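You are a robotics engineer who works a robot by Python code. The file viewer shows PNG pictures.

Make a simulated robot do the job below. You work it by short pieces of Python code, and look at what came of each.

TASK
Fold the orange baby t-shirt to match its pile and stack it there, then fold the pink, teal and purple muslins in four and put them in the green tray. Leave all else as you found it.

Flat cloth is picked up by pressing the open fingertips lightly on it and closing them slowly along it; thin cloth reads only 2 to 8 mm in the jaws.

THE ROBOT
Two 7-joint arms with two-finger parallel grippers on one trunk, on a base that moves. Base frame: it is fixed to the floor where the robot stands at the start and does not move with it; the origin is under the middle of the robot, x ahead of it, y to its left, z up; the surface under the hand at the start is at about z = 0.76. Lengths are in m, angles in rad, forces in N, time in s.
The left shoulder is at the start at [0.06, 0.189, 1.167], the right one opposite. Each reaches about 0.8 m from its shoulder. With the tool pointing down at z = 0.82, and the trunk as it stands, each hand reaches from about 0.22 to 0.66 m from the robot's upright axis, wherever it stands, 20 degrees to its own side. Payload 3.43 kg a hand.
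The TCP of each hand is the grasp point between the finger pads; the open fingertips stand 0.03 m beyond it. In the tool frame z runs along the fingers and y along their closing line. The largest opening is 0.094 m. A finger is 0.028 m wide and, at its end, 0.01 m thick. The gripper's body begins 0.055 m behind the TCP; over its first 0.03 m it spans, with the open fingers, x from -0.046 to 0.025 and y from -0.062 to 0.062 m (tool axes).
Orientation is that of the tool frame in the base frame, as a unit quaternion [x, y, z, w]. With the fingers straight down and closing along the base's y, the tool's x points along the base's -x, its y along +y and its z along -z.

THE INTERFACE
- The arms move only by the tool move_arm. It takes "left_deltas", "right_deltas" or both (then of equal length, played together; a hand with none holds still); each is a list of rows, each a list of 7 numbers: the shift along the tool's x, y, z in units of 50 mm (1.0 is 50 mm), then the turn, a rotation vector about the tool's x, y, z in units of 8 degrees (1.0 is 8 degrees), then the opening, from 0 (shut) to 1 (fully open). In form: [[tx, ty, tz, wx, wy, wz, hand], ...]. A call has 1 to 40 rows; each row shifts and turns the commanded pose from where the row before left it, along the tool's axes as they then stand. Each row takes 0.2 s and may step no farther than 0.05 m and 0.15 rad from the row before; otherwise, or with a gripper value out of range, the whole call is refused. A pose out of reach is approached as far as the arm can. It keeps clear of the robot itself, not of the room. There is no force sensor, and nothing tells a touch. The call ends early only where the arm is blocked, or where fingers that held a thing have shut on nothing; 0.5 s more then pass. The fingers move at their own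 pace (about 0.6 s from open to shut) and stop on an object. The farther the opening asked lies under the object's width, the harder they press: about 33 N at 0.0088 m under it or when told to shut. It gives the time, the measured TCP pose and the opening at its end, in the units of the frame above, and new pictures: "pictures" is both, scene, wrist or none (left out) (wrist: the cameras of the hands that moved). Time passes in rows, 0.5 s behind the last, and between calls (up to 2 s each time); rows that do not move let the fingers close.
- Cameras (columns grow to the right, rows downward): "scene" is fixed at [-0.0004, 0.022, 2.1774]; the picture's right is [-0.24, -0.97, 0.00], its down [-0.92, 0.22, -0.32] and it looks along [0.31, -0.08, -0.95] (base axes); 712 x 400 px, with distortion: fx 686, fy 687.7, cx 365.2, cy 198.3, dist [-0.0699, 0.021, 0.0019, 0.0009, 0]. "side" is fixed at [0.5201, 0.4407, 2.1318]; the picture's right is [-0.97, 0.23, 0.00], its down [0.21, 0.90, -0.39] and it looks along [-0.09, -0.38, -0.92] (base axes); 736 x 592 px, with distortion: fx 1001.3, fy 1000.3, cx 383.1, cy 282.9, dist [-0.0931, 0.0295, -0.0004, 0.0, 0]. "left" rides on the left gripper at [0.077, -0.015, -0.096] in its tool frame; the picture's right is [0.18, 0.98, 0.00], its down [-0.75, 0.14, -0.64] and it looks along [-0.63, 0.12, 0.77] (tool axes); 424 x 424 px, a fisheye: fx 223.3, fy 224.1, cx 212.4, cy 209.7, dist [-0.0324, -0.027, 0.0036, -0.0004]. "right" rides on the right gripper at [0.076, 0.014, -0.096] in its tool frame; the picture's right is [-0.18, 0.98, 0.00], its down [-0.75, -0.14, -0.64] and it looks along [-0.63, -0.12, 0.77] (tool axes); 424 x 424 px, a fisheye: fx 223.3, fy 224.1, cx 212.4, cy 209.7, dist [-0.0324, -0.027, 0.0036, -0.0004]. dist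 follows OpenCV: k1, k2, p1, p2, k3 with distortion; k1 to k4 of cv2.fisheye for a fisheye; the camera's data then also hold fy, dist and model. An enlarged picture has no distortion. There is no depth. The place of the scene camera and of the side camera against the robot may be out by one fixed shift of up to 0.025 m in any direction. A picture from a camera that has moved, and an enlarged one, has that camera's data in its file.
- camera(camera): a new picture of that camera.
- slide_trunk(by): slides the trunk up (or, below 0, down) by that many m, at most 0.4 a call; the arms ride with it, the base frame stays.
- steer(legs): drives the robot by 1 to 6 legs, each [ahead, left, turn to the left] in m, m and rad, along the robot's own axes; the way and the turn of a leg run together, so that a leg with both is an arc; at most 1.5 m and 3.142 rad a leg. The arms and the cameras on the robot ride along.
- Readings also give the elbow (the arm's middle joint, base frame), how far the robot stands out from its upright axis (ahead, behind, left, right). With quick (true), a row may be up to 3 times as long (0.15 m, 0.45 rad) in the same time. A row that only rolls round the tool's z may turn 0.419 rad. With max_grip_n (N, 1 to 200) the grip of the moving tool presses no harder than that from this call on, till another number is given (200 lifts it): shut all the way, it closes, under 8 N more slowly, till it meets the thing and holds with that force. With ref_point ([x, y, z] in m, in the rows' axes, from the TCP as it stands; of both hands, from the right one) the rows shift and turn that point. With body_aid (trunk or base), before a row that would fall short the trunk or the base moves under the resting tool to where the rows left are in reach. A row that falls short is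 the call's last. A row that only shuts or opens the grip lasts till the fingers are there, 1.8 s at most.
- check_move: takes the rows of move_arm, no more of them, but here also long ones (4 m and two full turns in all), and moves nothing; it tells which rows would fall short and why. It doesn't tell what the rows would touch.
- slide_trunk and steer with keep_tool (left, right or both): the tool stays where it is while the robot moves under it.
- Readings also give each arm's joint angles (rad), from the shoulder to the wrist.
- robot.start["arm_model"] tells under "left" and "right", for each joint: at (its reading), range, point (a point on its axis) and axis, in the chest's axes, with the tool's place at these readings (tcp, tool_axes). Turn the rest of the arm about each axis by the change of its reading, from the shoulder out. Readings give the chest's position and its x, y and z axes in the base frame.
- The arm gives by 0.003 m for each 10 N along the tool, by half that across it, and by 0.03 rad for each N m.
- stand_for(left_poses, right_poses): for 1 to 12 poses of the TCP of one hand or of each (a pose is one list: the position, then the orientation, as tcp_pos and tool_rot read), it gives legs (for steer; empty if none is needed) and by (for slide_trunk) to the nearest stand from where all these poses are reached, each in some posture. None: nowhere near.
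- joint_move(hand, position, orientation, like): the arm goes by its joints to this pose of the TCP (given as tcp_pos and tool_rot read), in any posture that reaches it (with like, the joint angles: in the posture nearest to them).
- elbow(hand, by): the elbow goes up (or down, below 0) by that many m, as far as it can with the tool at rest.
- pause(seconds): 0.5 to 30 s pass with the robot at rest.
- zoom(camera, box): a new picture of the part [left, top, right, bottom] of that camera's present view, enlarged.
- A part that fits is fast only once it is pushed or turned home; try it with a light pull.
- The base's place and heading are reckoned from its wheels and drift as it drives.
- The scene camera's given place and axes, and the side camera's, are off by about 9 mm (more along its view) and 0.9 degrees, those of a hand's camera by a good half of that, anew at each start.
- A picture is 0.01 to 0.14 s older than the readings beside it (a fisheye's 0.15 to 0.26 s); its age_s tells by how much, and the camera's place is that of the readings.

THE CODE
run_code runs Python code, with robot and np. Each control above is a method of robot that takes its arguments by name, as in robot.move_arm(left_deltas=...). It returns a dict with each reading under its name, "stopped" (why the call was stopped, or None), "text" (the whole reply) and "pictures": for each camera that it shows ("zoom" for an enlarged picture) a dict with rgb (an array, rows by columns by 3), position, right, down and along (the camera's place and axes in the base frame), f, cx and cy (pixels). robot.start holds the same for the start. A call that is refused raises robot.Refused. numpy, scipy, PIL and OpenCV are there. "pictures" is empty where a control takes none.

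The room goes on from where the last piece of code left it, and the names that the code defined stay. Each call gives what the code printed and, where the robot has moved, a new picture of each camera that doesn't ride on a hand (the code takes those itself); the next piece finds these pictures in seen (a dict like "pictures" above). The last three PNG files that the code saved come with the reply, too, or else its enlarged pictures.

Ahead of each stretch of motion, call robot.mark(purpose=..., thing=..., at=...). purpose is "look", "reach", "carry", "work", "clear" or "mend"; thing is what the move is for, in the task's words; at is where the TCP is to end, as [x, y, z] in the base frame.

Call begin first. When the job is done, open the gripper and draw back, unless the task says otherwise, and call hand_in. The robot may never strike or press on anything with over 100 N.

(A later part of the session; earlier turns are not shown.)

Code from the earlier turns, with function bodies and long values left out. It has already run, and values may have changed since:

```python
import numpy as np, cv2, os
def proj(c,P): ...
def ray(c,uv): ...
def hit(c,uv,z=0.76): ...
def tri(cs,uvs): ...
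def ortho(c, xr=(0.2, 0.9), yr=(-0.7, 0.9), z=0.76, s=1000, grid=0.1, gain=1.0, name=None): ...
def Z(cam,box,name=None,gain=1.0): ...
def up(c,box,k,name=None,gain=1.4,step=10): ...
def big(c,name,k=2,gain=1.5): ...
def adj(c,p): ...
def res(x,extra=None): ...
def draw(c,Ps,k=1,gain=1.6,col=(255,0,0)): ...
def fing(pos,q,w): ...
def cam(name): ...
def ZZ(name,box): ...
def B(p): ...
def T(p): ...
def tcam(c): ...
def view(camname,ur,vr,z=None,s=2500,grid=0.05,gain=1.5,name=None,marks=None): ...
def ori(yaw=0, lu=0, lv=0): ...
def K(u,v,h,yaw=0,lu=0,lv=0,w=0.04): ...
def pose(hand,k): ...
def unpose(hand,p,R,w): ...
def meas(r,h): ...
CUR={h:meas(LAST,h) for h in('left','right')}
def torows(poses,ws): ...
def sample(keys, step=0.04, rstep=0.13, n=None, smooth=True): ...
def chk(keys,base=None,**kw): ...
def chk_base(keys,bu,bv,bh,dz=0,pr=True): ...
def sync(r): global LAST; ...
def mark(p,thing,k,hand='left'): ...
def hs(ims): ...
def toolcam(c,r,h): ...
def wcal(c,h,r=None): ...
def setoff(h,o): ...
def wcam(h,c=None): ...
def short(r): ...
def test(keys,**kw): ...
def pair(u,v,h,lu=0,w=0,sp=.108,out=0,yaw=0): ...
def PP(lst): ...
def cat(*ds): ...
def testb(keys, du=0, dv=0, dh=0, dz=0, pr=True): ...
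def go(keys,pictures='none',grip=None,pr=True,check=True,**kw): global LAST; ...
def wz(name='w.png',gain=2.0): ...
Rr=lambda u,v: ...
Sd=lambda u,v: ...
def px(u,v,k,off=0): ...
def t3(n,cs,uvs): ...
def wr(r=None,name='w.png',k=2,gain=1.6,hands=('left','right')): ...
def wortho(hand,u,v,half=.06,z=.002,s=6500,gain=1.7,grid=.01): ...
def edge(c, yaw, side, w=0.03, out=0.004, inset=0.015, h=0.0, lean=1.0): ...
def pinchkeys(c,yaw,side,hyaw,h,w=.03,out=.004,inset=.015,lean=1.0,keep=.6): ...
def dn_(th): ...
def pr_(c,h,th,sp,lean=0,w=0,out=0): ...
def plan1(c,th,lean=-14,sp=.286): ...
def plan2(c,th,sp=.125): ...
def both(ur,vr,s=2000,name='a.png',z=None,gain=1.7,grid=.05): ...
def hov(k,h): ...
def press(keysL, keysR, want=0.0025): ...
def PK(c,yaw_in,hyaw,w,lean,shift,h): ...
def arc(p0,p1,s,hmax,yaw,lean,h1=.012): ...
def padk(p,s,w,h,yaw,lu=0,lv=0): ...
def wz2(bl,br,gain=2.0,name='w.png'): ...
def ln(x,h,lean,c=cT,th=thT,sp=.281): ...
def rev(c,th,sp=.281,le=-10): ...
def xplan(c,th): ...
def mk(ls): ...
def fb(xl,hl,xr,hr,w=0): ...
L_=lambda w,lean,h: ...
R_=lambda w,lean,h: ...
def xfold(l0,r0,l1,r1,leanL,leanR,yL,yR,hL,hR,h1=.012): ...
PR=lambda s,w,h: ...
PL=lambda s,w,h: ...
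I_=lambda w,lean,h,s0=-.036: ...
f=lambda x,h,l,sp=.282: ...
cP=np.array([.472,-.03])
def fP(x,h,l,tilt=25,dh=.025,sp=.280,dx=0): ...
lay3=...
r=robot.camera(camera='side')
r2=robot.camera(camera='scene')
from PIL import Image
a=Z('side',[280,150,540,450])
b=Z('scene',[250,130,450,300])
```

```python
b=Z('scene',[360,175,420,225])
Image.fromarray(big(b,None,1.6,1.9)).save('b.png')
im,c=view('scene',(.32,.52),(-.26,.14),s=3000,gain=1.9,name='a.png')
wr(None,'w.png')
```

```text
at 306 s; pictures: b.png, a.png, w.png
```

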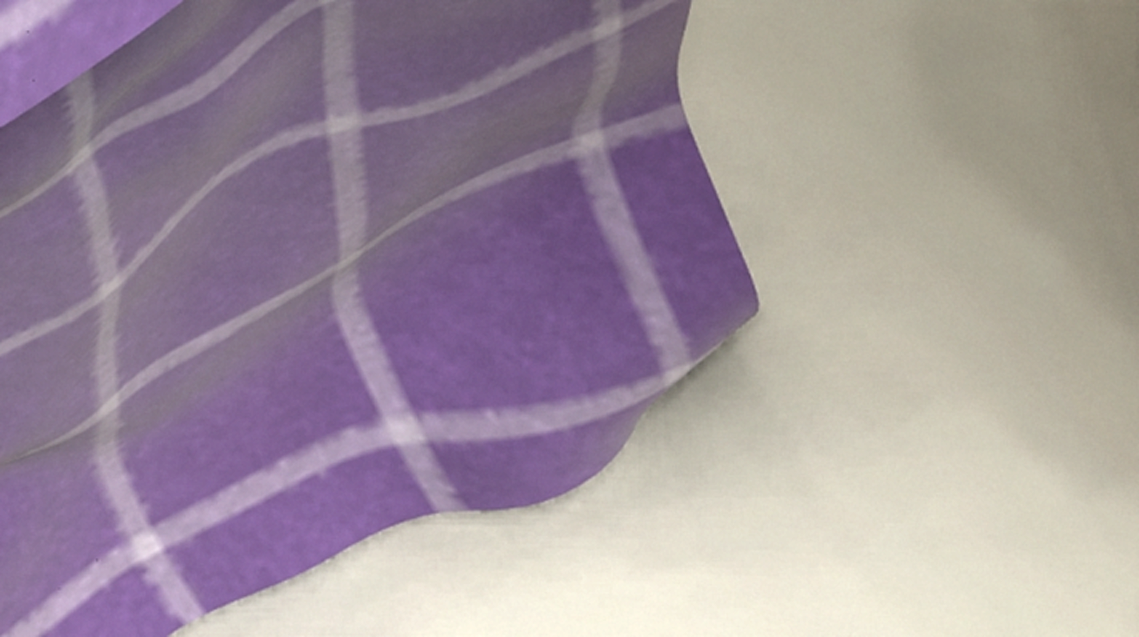

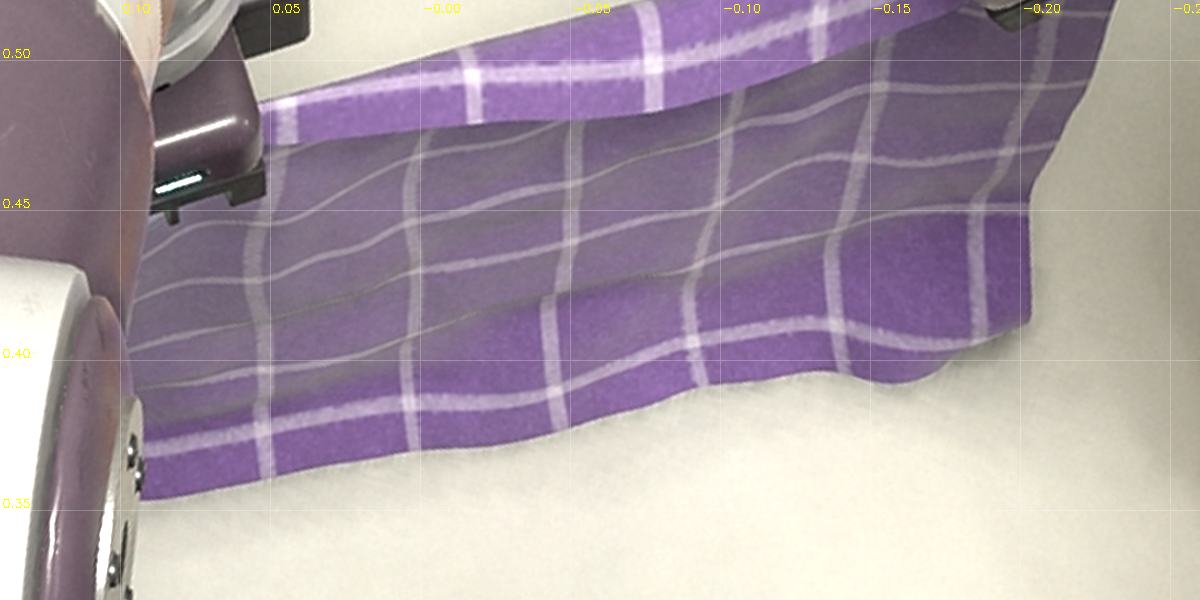

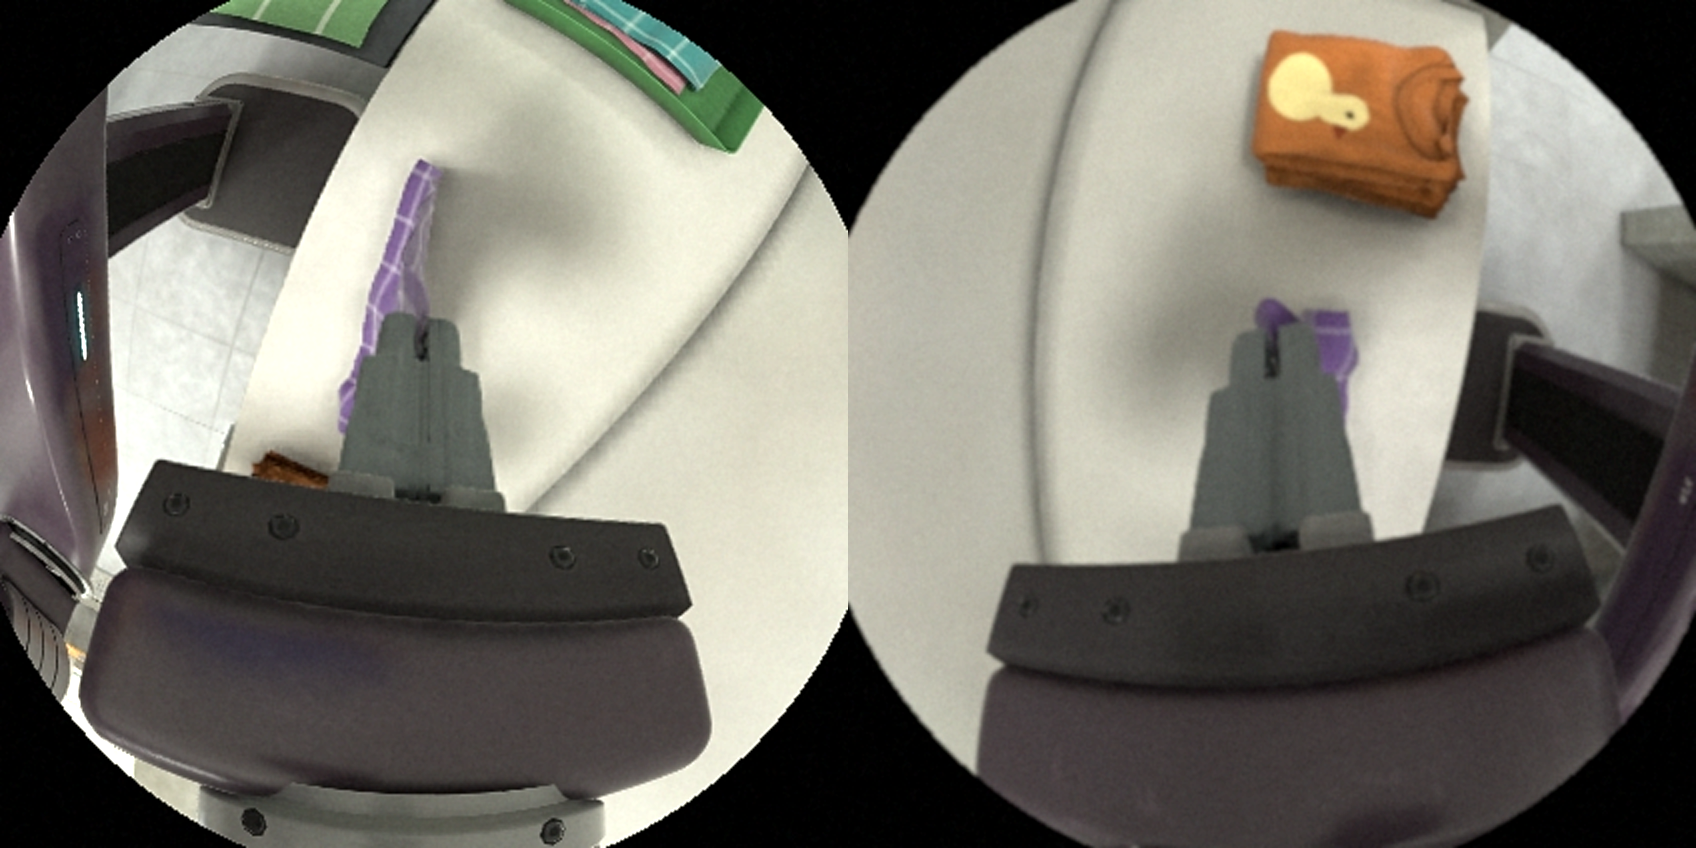

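```python
go(PP([fP(-.033,.292,0)]),step=.02)
b=Z('scene',[350,165,410,215])
Image.fromarray(big(b,None,1.2,1.9)).save('b.png')
im,c=view('scene',(.32,.56),(-.26,.14),s=3000,gain=1.9,name='a.png')
```

```text
left 2 rows; meas [  0.3977   0.0953   0.2907 -71.9444  -0.2507   0.0533   0.0023] err mm [ 0.3  2.3 -1.3]
right 2 rows; meas [  0.4839  -0.1731   0.2662 107.8759  -7.8312  23.8758   0.0023] err mm [ 0.   0.3 -0.8]
at 308 s; pictures: scene, side, b.png, a.png
```

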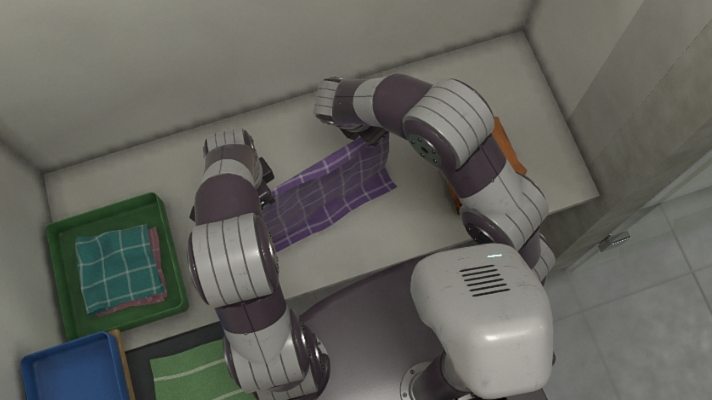

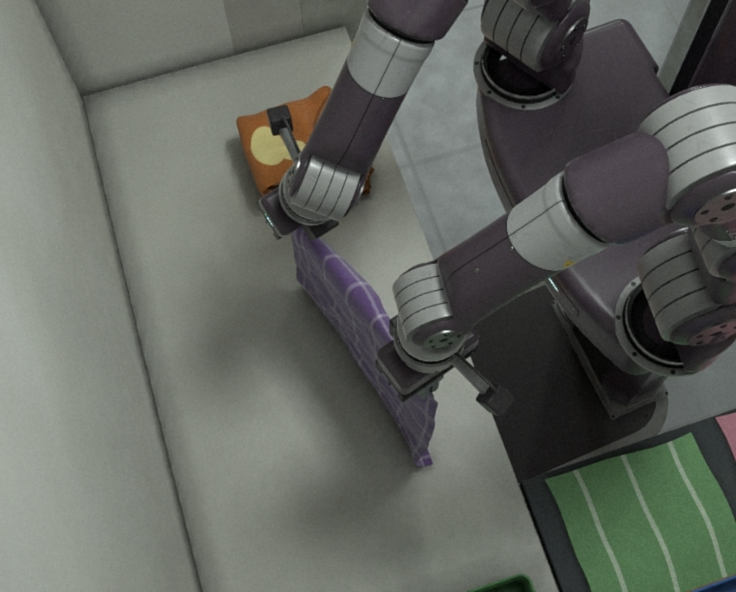

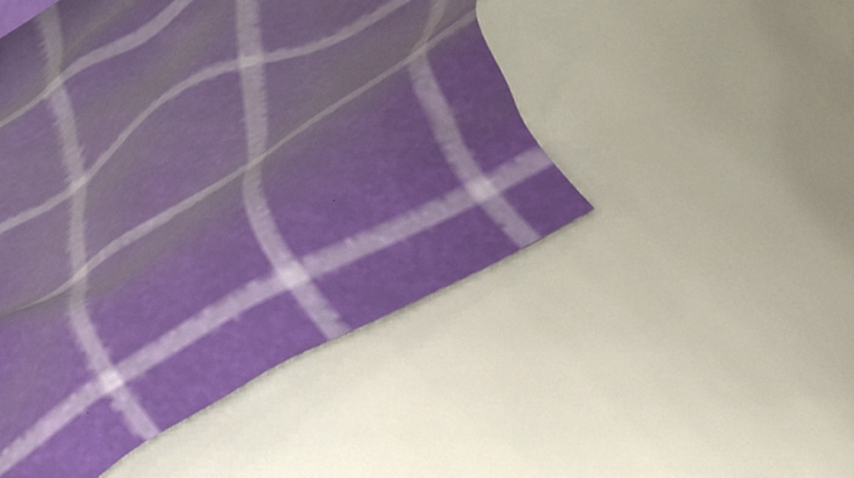

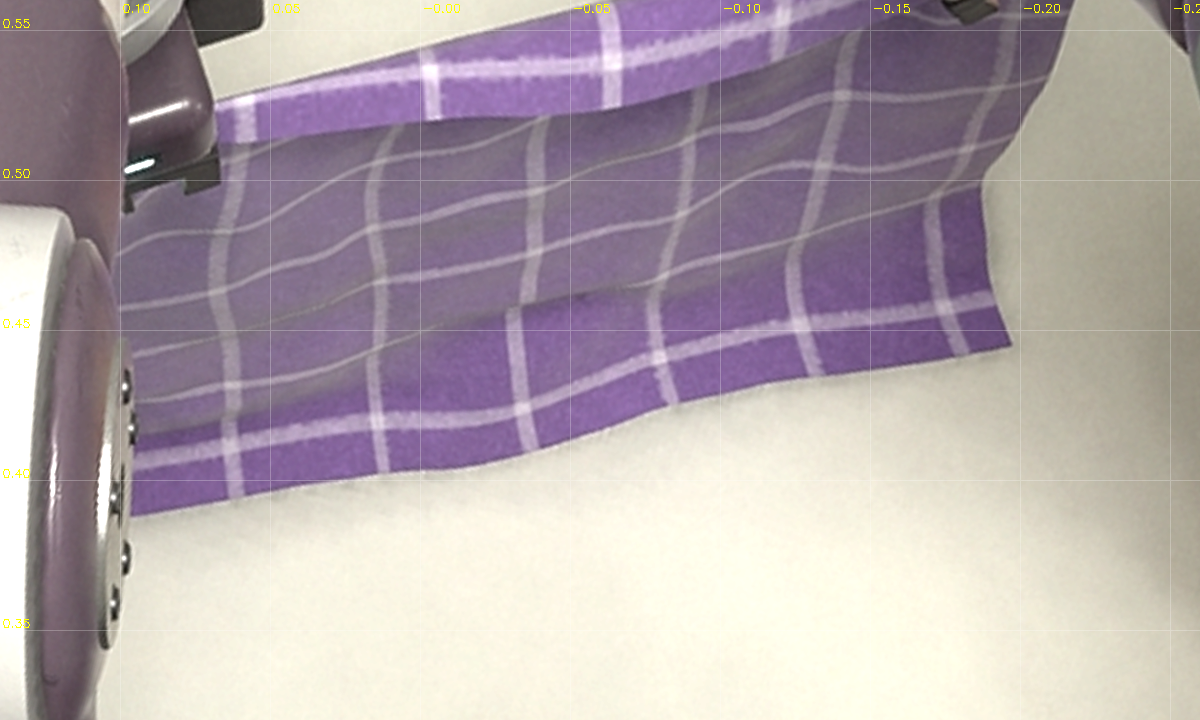

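```python
def gP(c,h,th,tilt=25,dh=.02,sp=.280,l=0):
    d,n=dn_(th);c=np.array(c,float)
    return K(*(c+n*sp/2),h,th-90,*(l*d),0),K(*(c-n*sp/2),h-dh,th+90,*(l*d+tilt*n),0)
c_now=cP-.033*dn_(18)[0];print(c_now)
d13,n13=dn_(13)
c1=c_now+np.array([-.002,.042])
lay4=PP([gP(c1,.289,16,dh=.022),gP(c1+.025*d13,.262,15,dh=.018),gP(c1+.085*d13,.198,14,22,dh=.016),gP(c1+.135*d13,.14,13,17,dh=.016)])
for h in lay4:
    for k in lay4[h]: print(h,k)
print(test(lay4))
mark('work','purple muslin',lay4['left'][-1],'left')
go({h:v[:2] for h,v in lay4.items()},step=.018)
im,c=view('scene',(.32,.60),(-.24,.22),s=2500,gain=1.9,name='a.png')
wr(None,'w.png')
```

```text
[ 0.4406 -0.0402]
left [  0.4      0.1364   0.289  -74.       0.       0.       0.    ]
left [  0.4267   0.1427   0.262  -75.       0.       0.       0.    ]
left [  0.4876   0.1568   0.198  -76.       0.       0.       0.    ]
left [  0.5387   0.1686   0.14   -77.       0.       0.       0.    ]
right [  0.4772  -0.1328   0.267  106.      -6.8909  24.0315   0.    ]
right [  0.4992  -0.1278   0.244  105.      -6.4705  24.1481   0.    ]
right [  0.5553  -0.1149   0.182  104.      -5.3223  21.3465   0.    ]
right [  0.6016  -0.1042   0.124  103.      -3.8242  16.5643   0.    ]
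True
left 6 rows; meas [  0.4271   0.1451   0.2604 -74.8367  -0.1896   0.3088   0.0023] err mm [ 0.3  2.4 -1.6]
right 6 rows; meas [  0.4987  -0.127    0.2428 105.239   -6.6249  24.0934   0.0023] err mm [-0.5  0.8 -1.2]
at 311 s; pictures: scene, side, a.png, w.png
```

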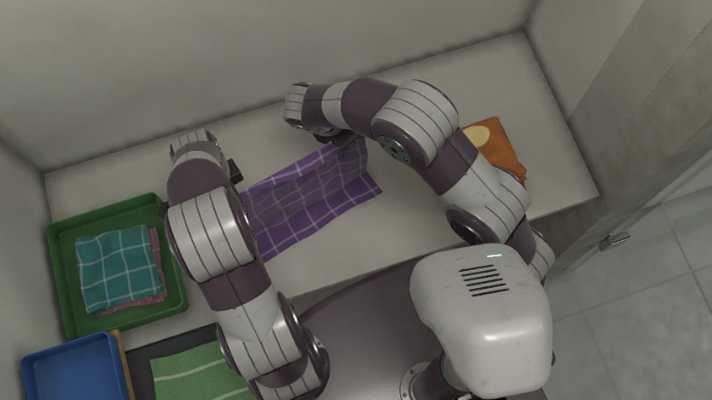

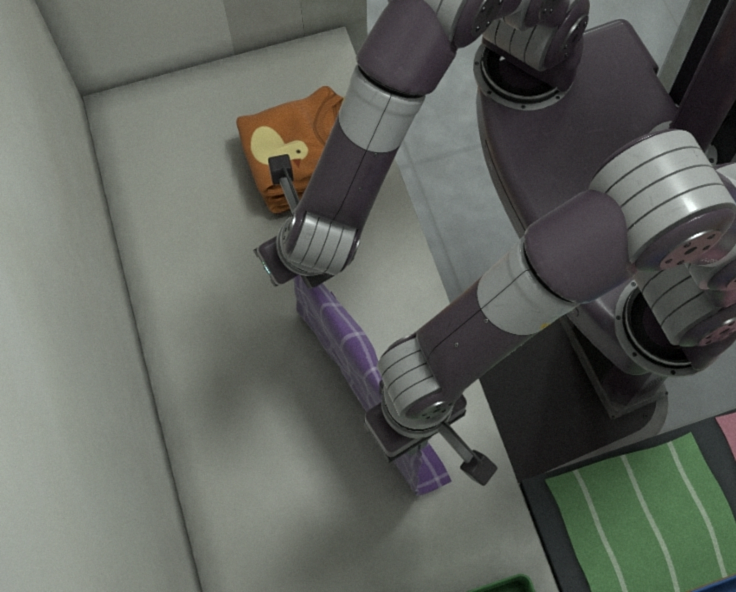

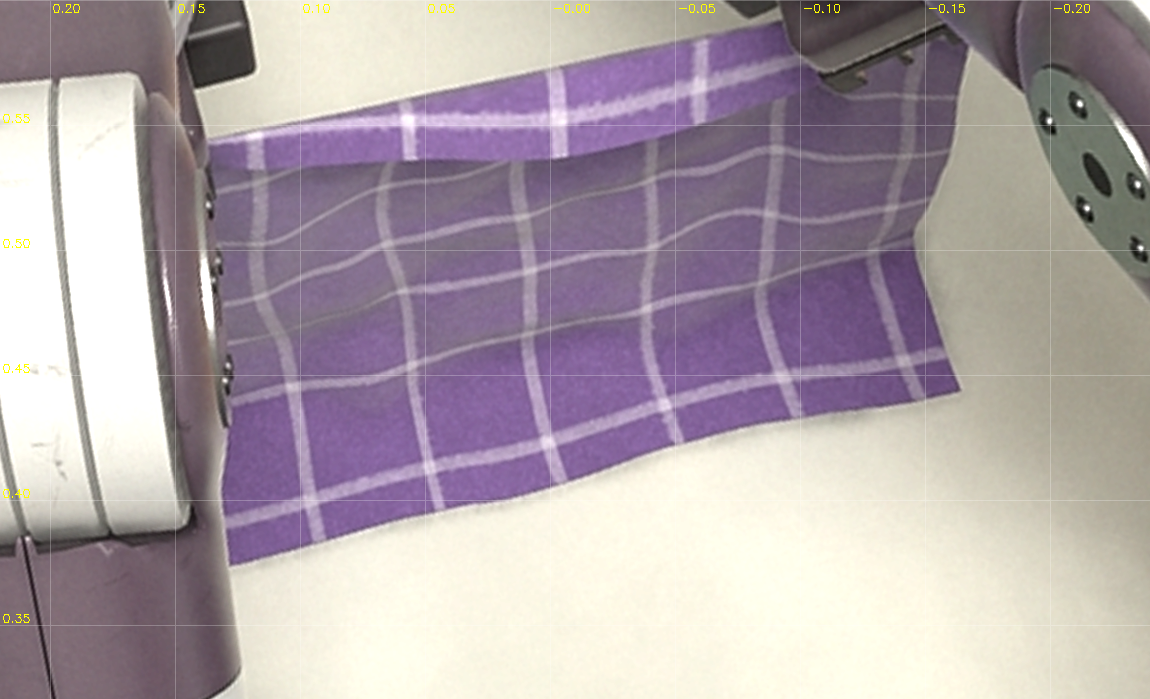

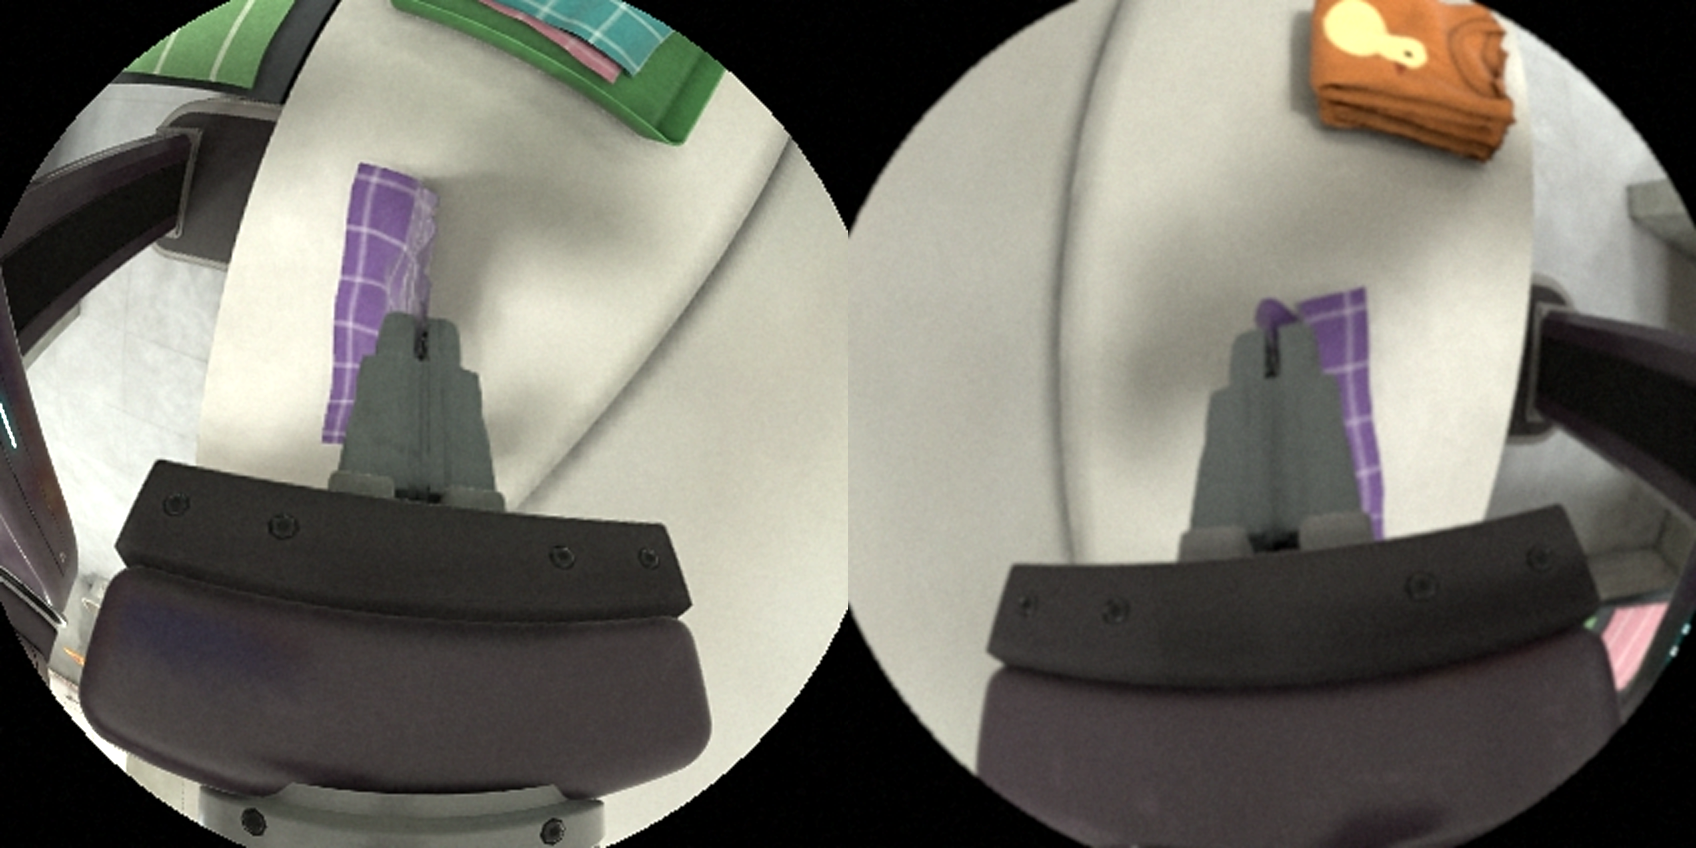

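```python
im,c=view('side',(.33,.50),(.05,.22),s=4000,gain=1.7,grid=.01)
im2=wortho('left',.40,.14,half=.085,s=4000)
Image.fromarray(hs([im,im2])).save('a.png')
im3=wortho('right',.47,-.14,half=.06,s=5000)
im4,c=view('scene',(.41,.53),(-.20,-.08),s=5000,gain=1.9,grid=.01)
Image.fromarray(hs([im3,im4])).save('b.png')
```

```text
at 311 s; pictures: a.png, b.png
```

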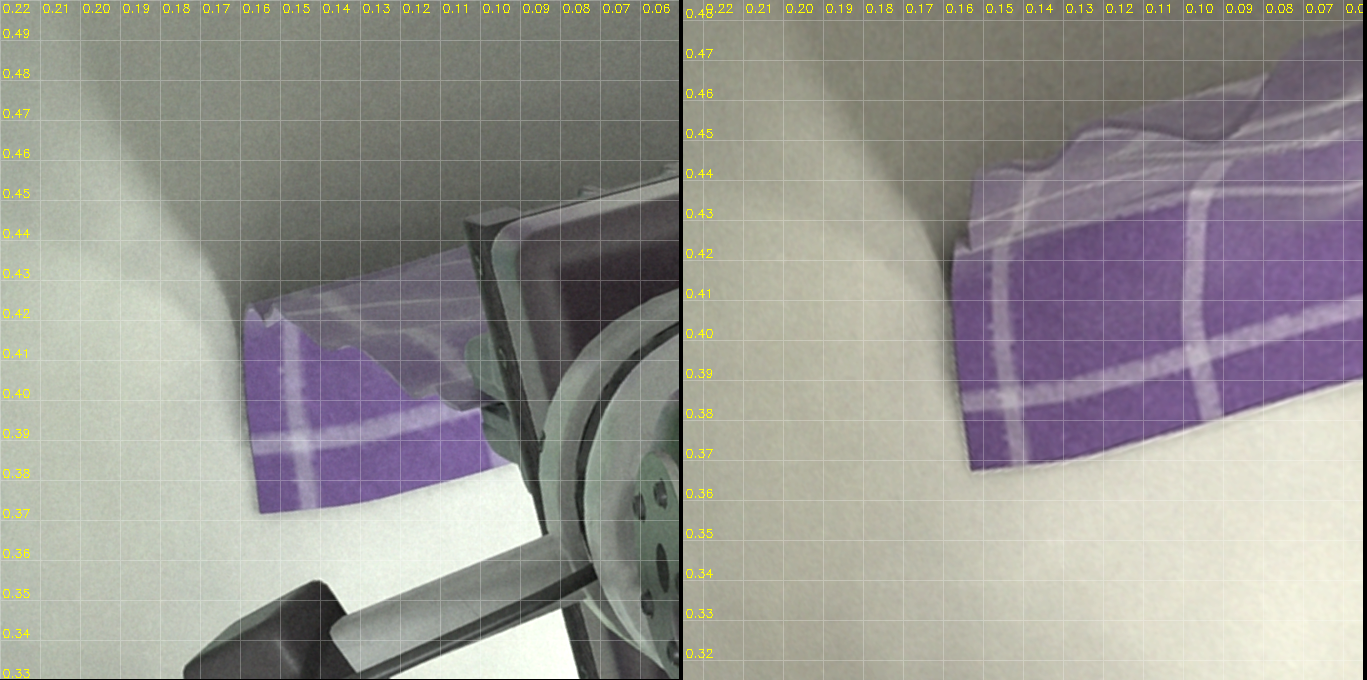

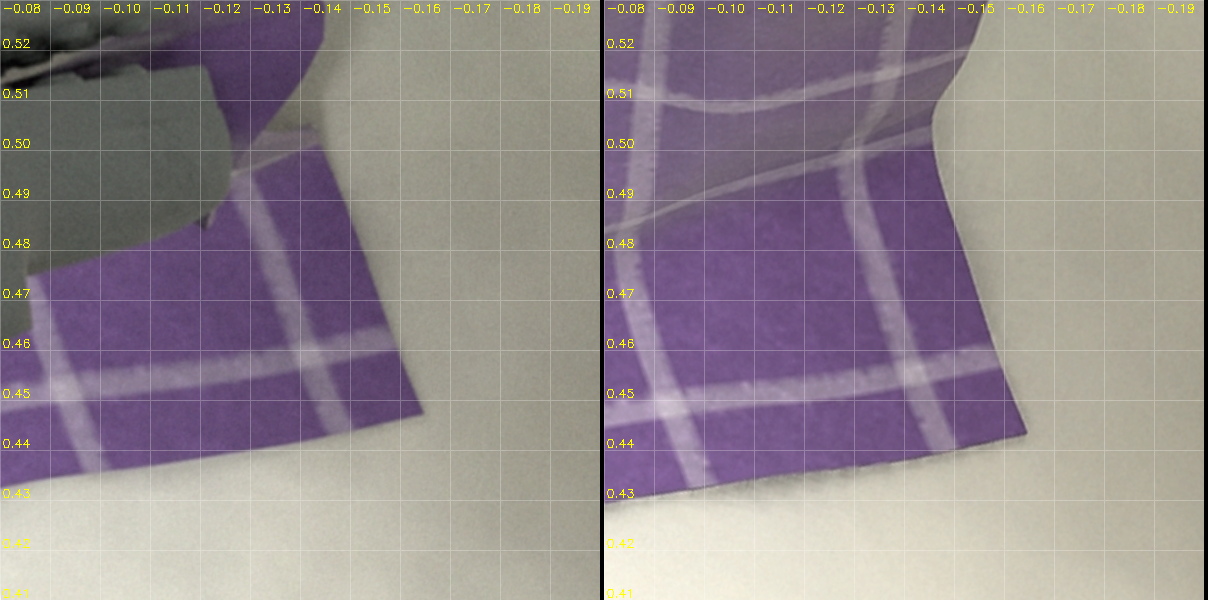

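```python
hc=np.array([.4075,-.004]);thQ=13.5;dQ,nQ=dn_(thQ)
def qP(xl,hl,xr,hr,tilt=25,ll=0,lr=0,yl=.139,yr=-.141,w=0,wr_=None):
    return K(*(hc+xl*dQ+yl*nQ),hl,thQ-90,*(ll*dQ),w),K(*(hc+xr*dQ+yr*nQ),hr,thQ+90,*(lr*dQ+tilt*nQ),w if wr_ is None else wr_)
lay5=PP([qP(.11,.2,.113,.185,22),qP(.163,.14,.163,.124,18)])
go(lay5,step=.022)
both((.33,.68),(-.22,.26),s=1700,gain=1.8)
wr(None,'w.png')
```

```text
left 8 rows; meas [  0.5345   0.1706   0.1381 -76.6483  -0.0115   0.1616   0.0023] err mm [ 1.   1.4 -1.9]
right 8 rows; meas [  0.5994  -0.1025   0.1237 103.4278  -4.5417  17.7816   0.0023] err mm [ 0.5  0.5 -0.3]
at 314 s; pictures: scene, side, a.png, w.png
```

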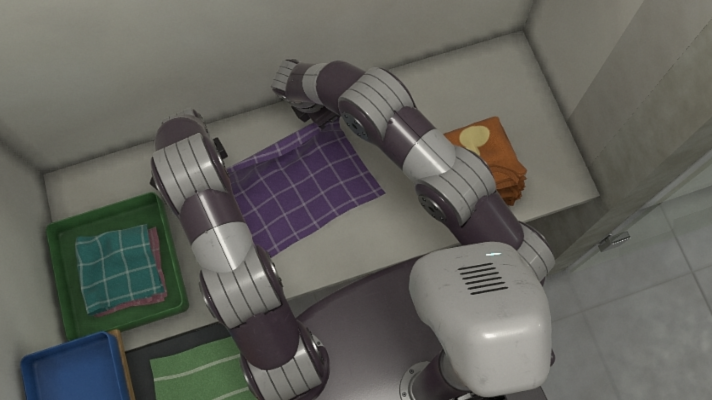

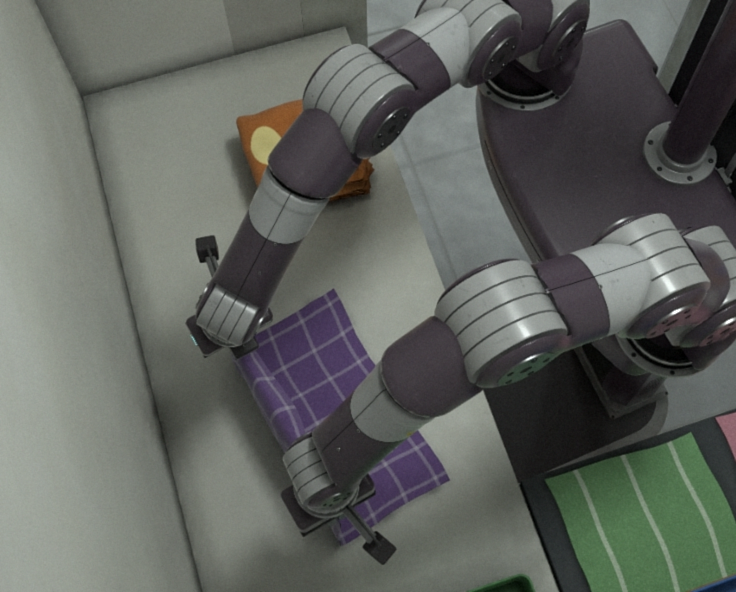

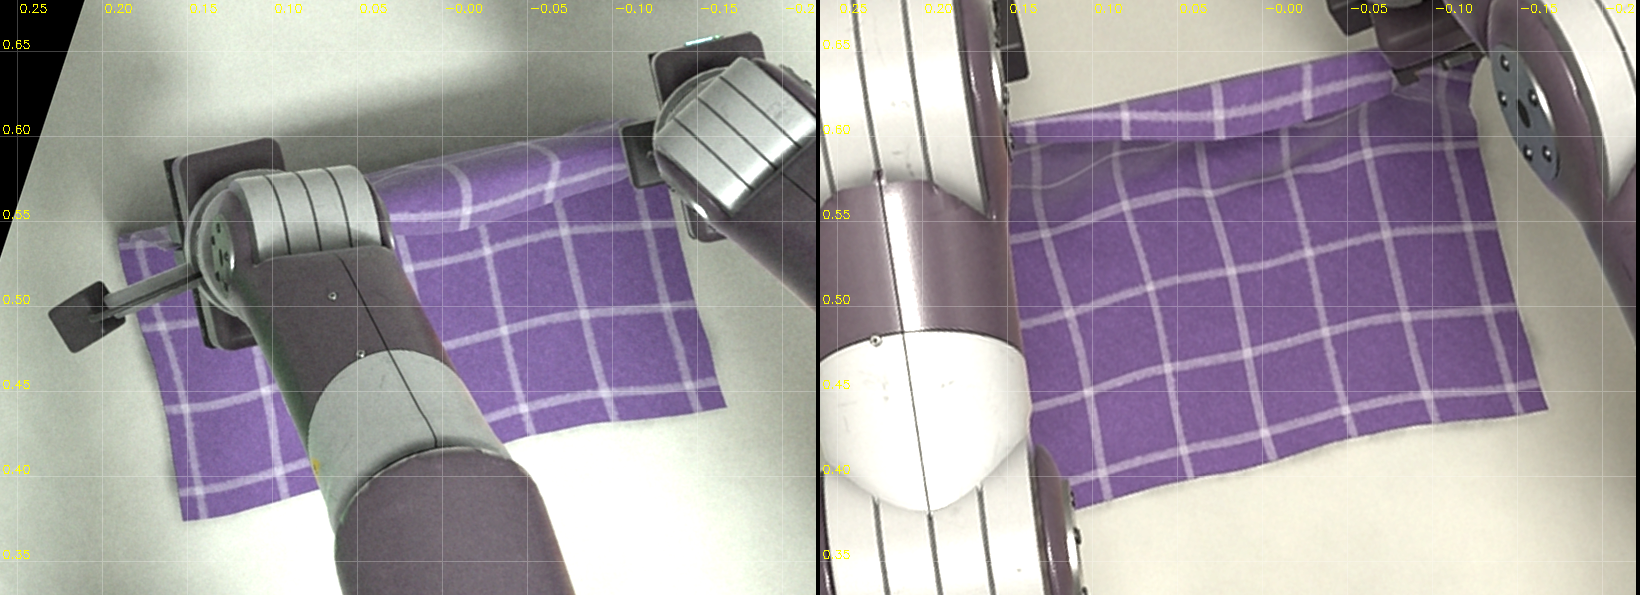

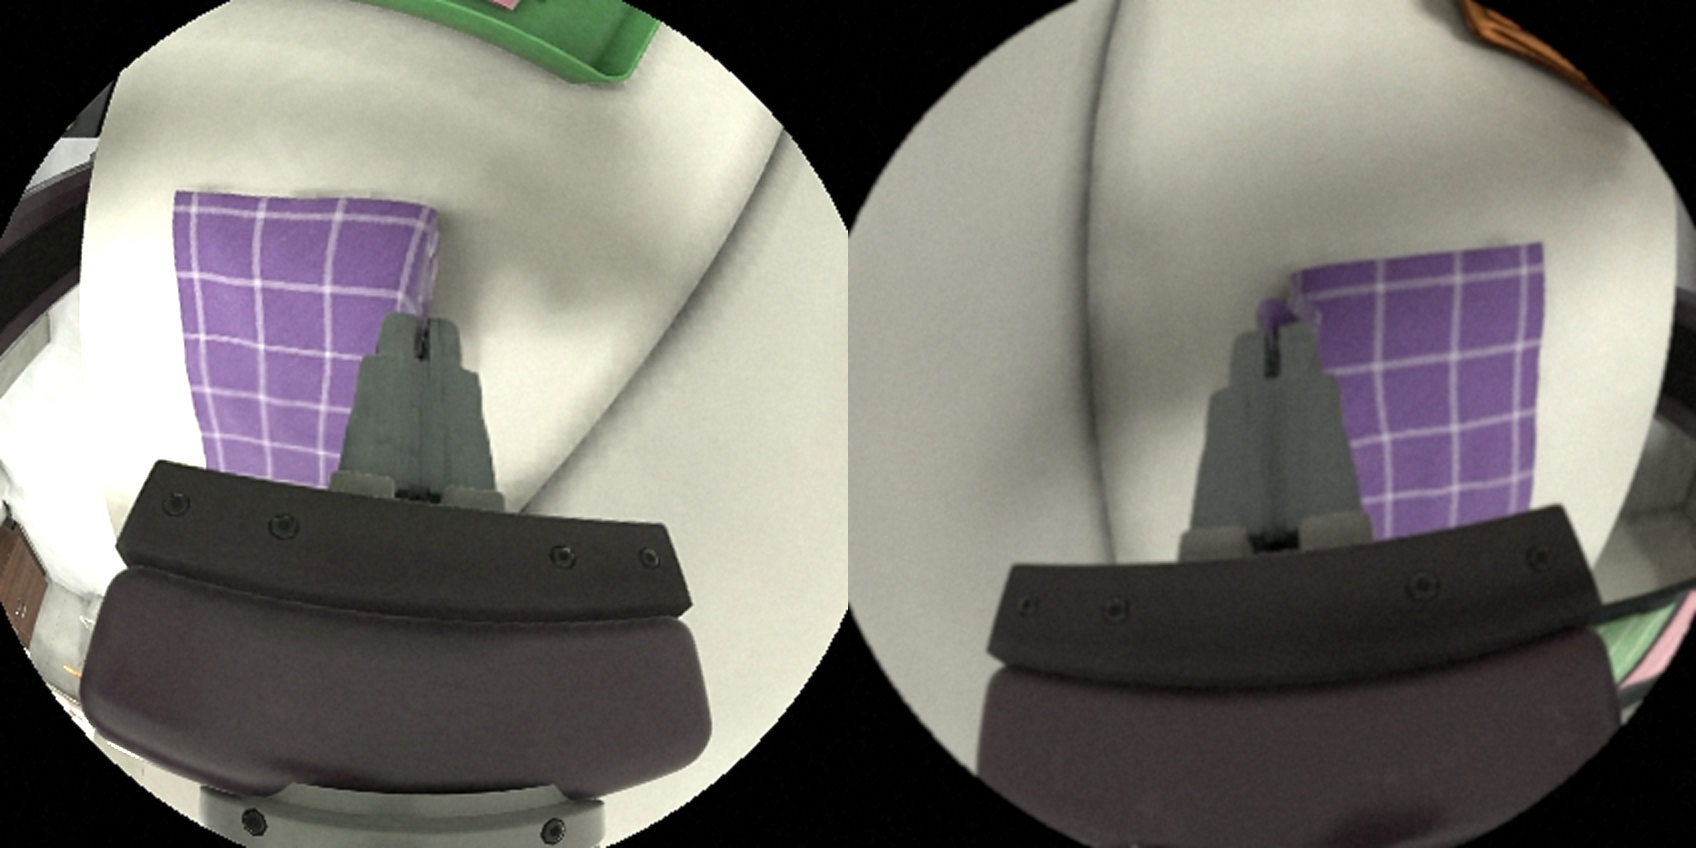

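```python
hc=np.array([.4065,-.004]);thQ=12.3;dQ,nQ=dn_(thQ)
fb=PP([qP(.128,.122,.131,.108,13,yl=.141,yr=-.139),qP(.085,.088,.095,.078,7,yl=.141,yr=-.139),qP(.05,.045,.066,.042,2,yl=.141,yr=-.139)])
go(fb,step=.02)
both((.33,.68),(-.22,.26),s=1700,gain=1.8)
wr(None,'w.png')
```

```text
left 8 rows; meas [  0.4267   0.1456   0.0433 -77.6338   0.1516   0.1718   0.0023] err mm [ 1.4  1.1 -1.7]
right 8 rows; meas [  0.5019  -0.1253   0.0411 102.4587  -0.5429   2.1582   0.0023] err mm [ 1.3  0.5 -0.9]
at 316 s; pictures: scene, side, a.png, w.png
```

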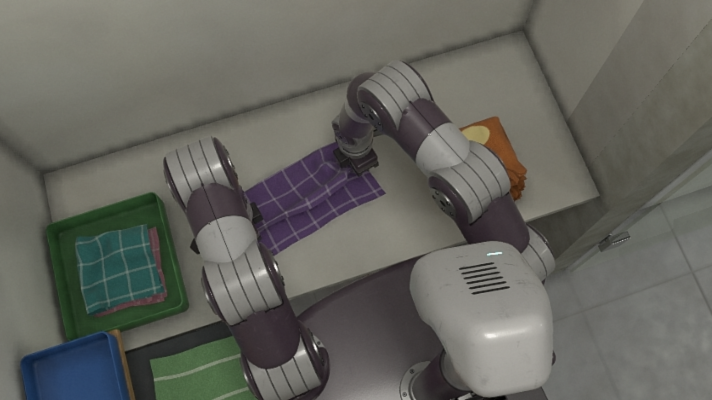

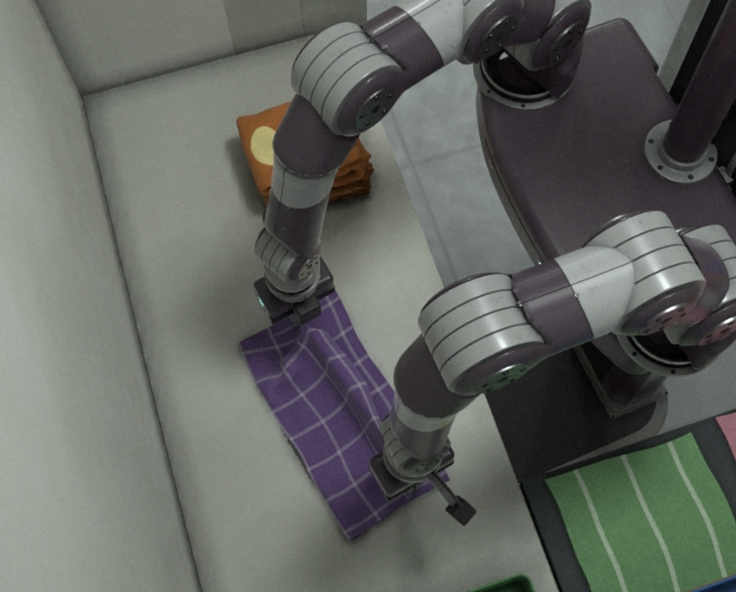

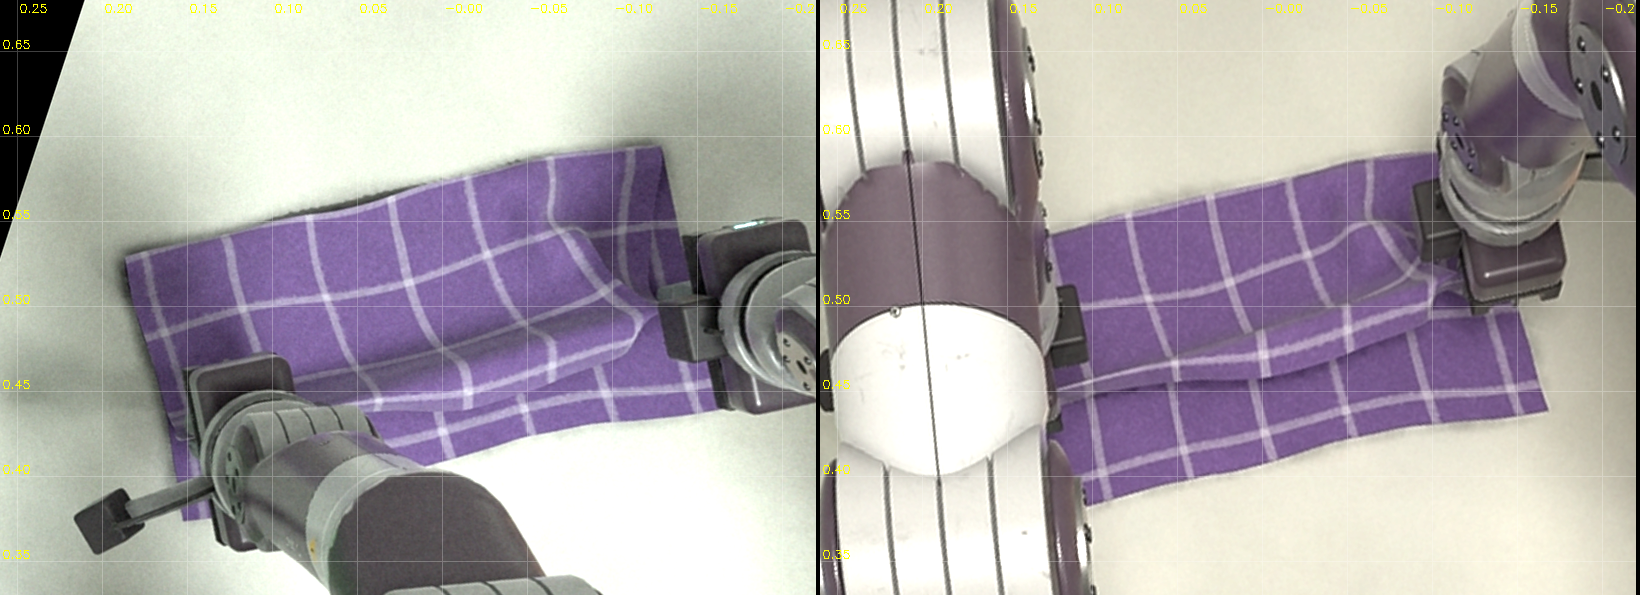

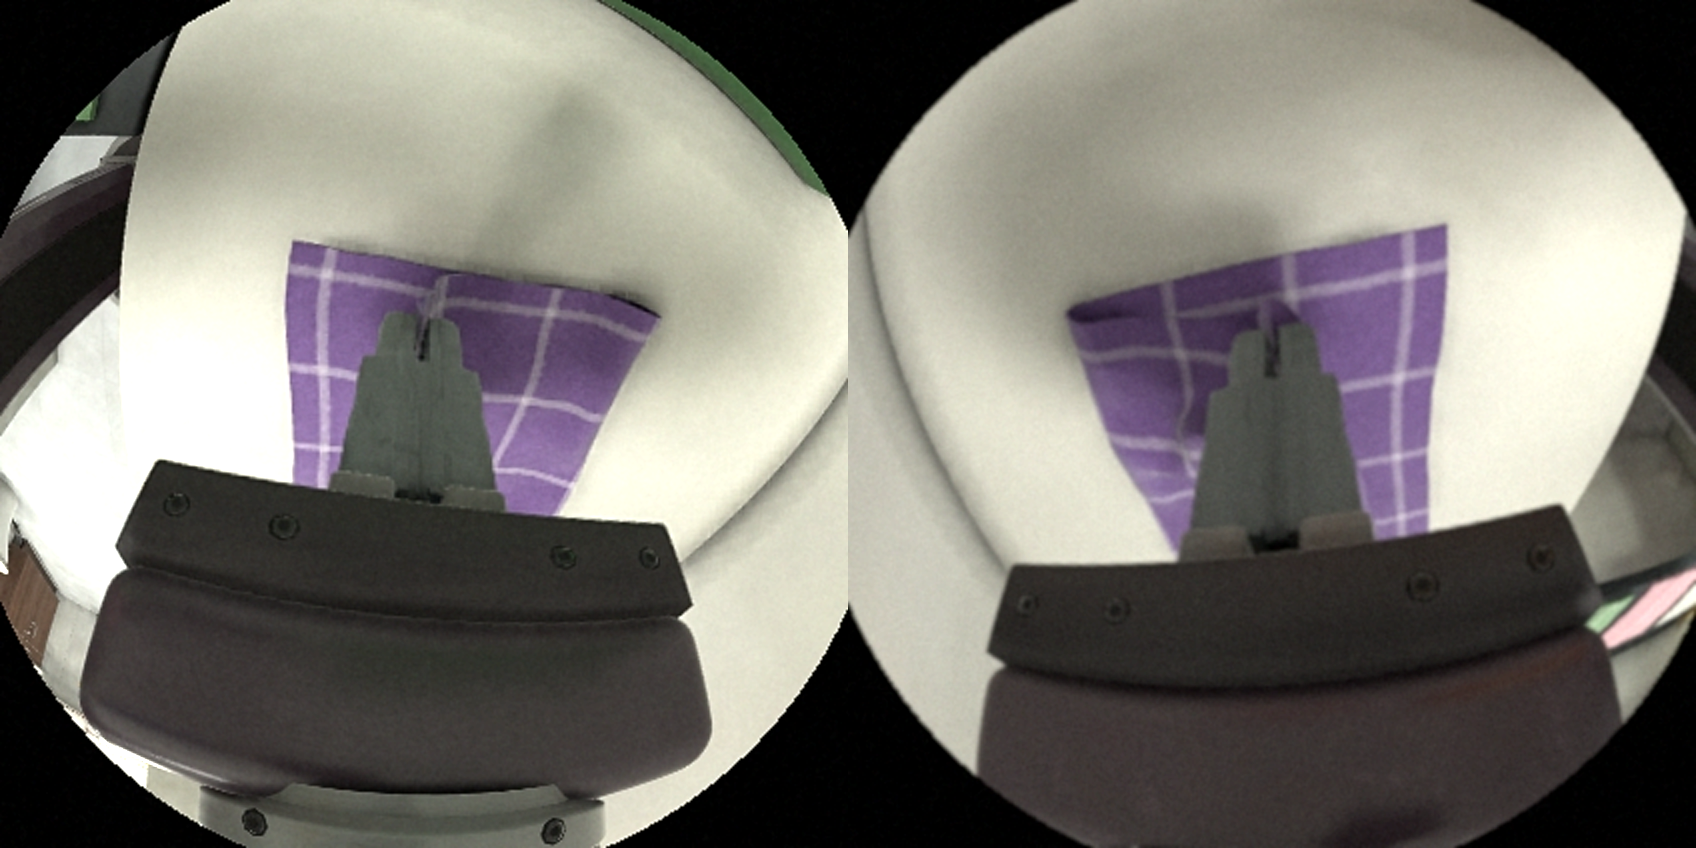

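```python
b=Z('scene',[300,150,395,221])
Image.fromarray(big(b,None,1.8,1.9)).save('b.png')
a=Z('side',[270,280,410,400])
Image.fromarray(big(a,None,1.5,1.7)).save('a.png')
zl,zr=wz2([130,100,290,240],[130,100,310,260])
```

```text
at 316 s; pictures: b.png, a.png, w.png
```

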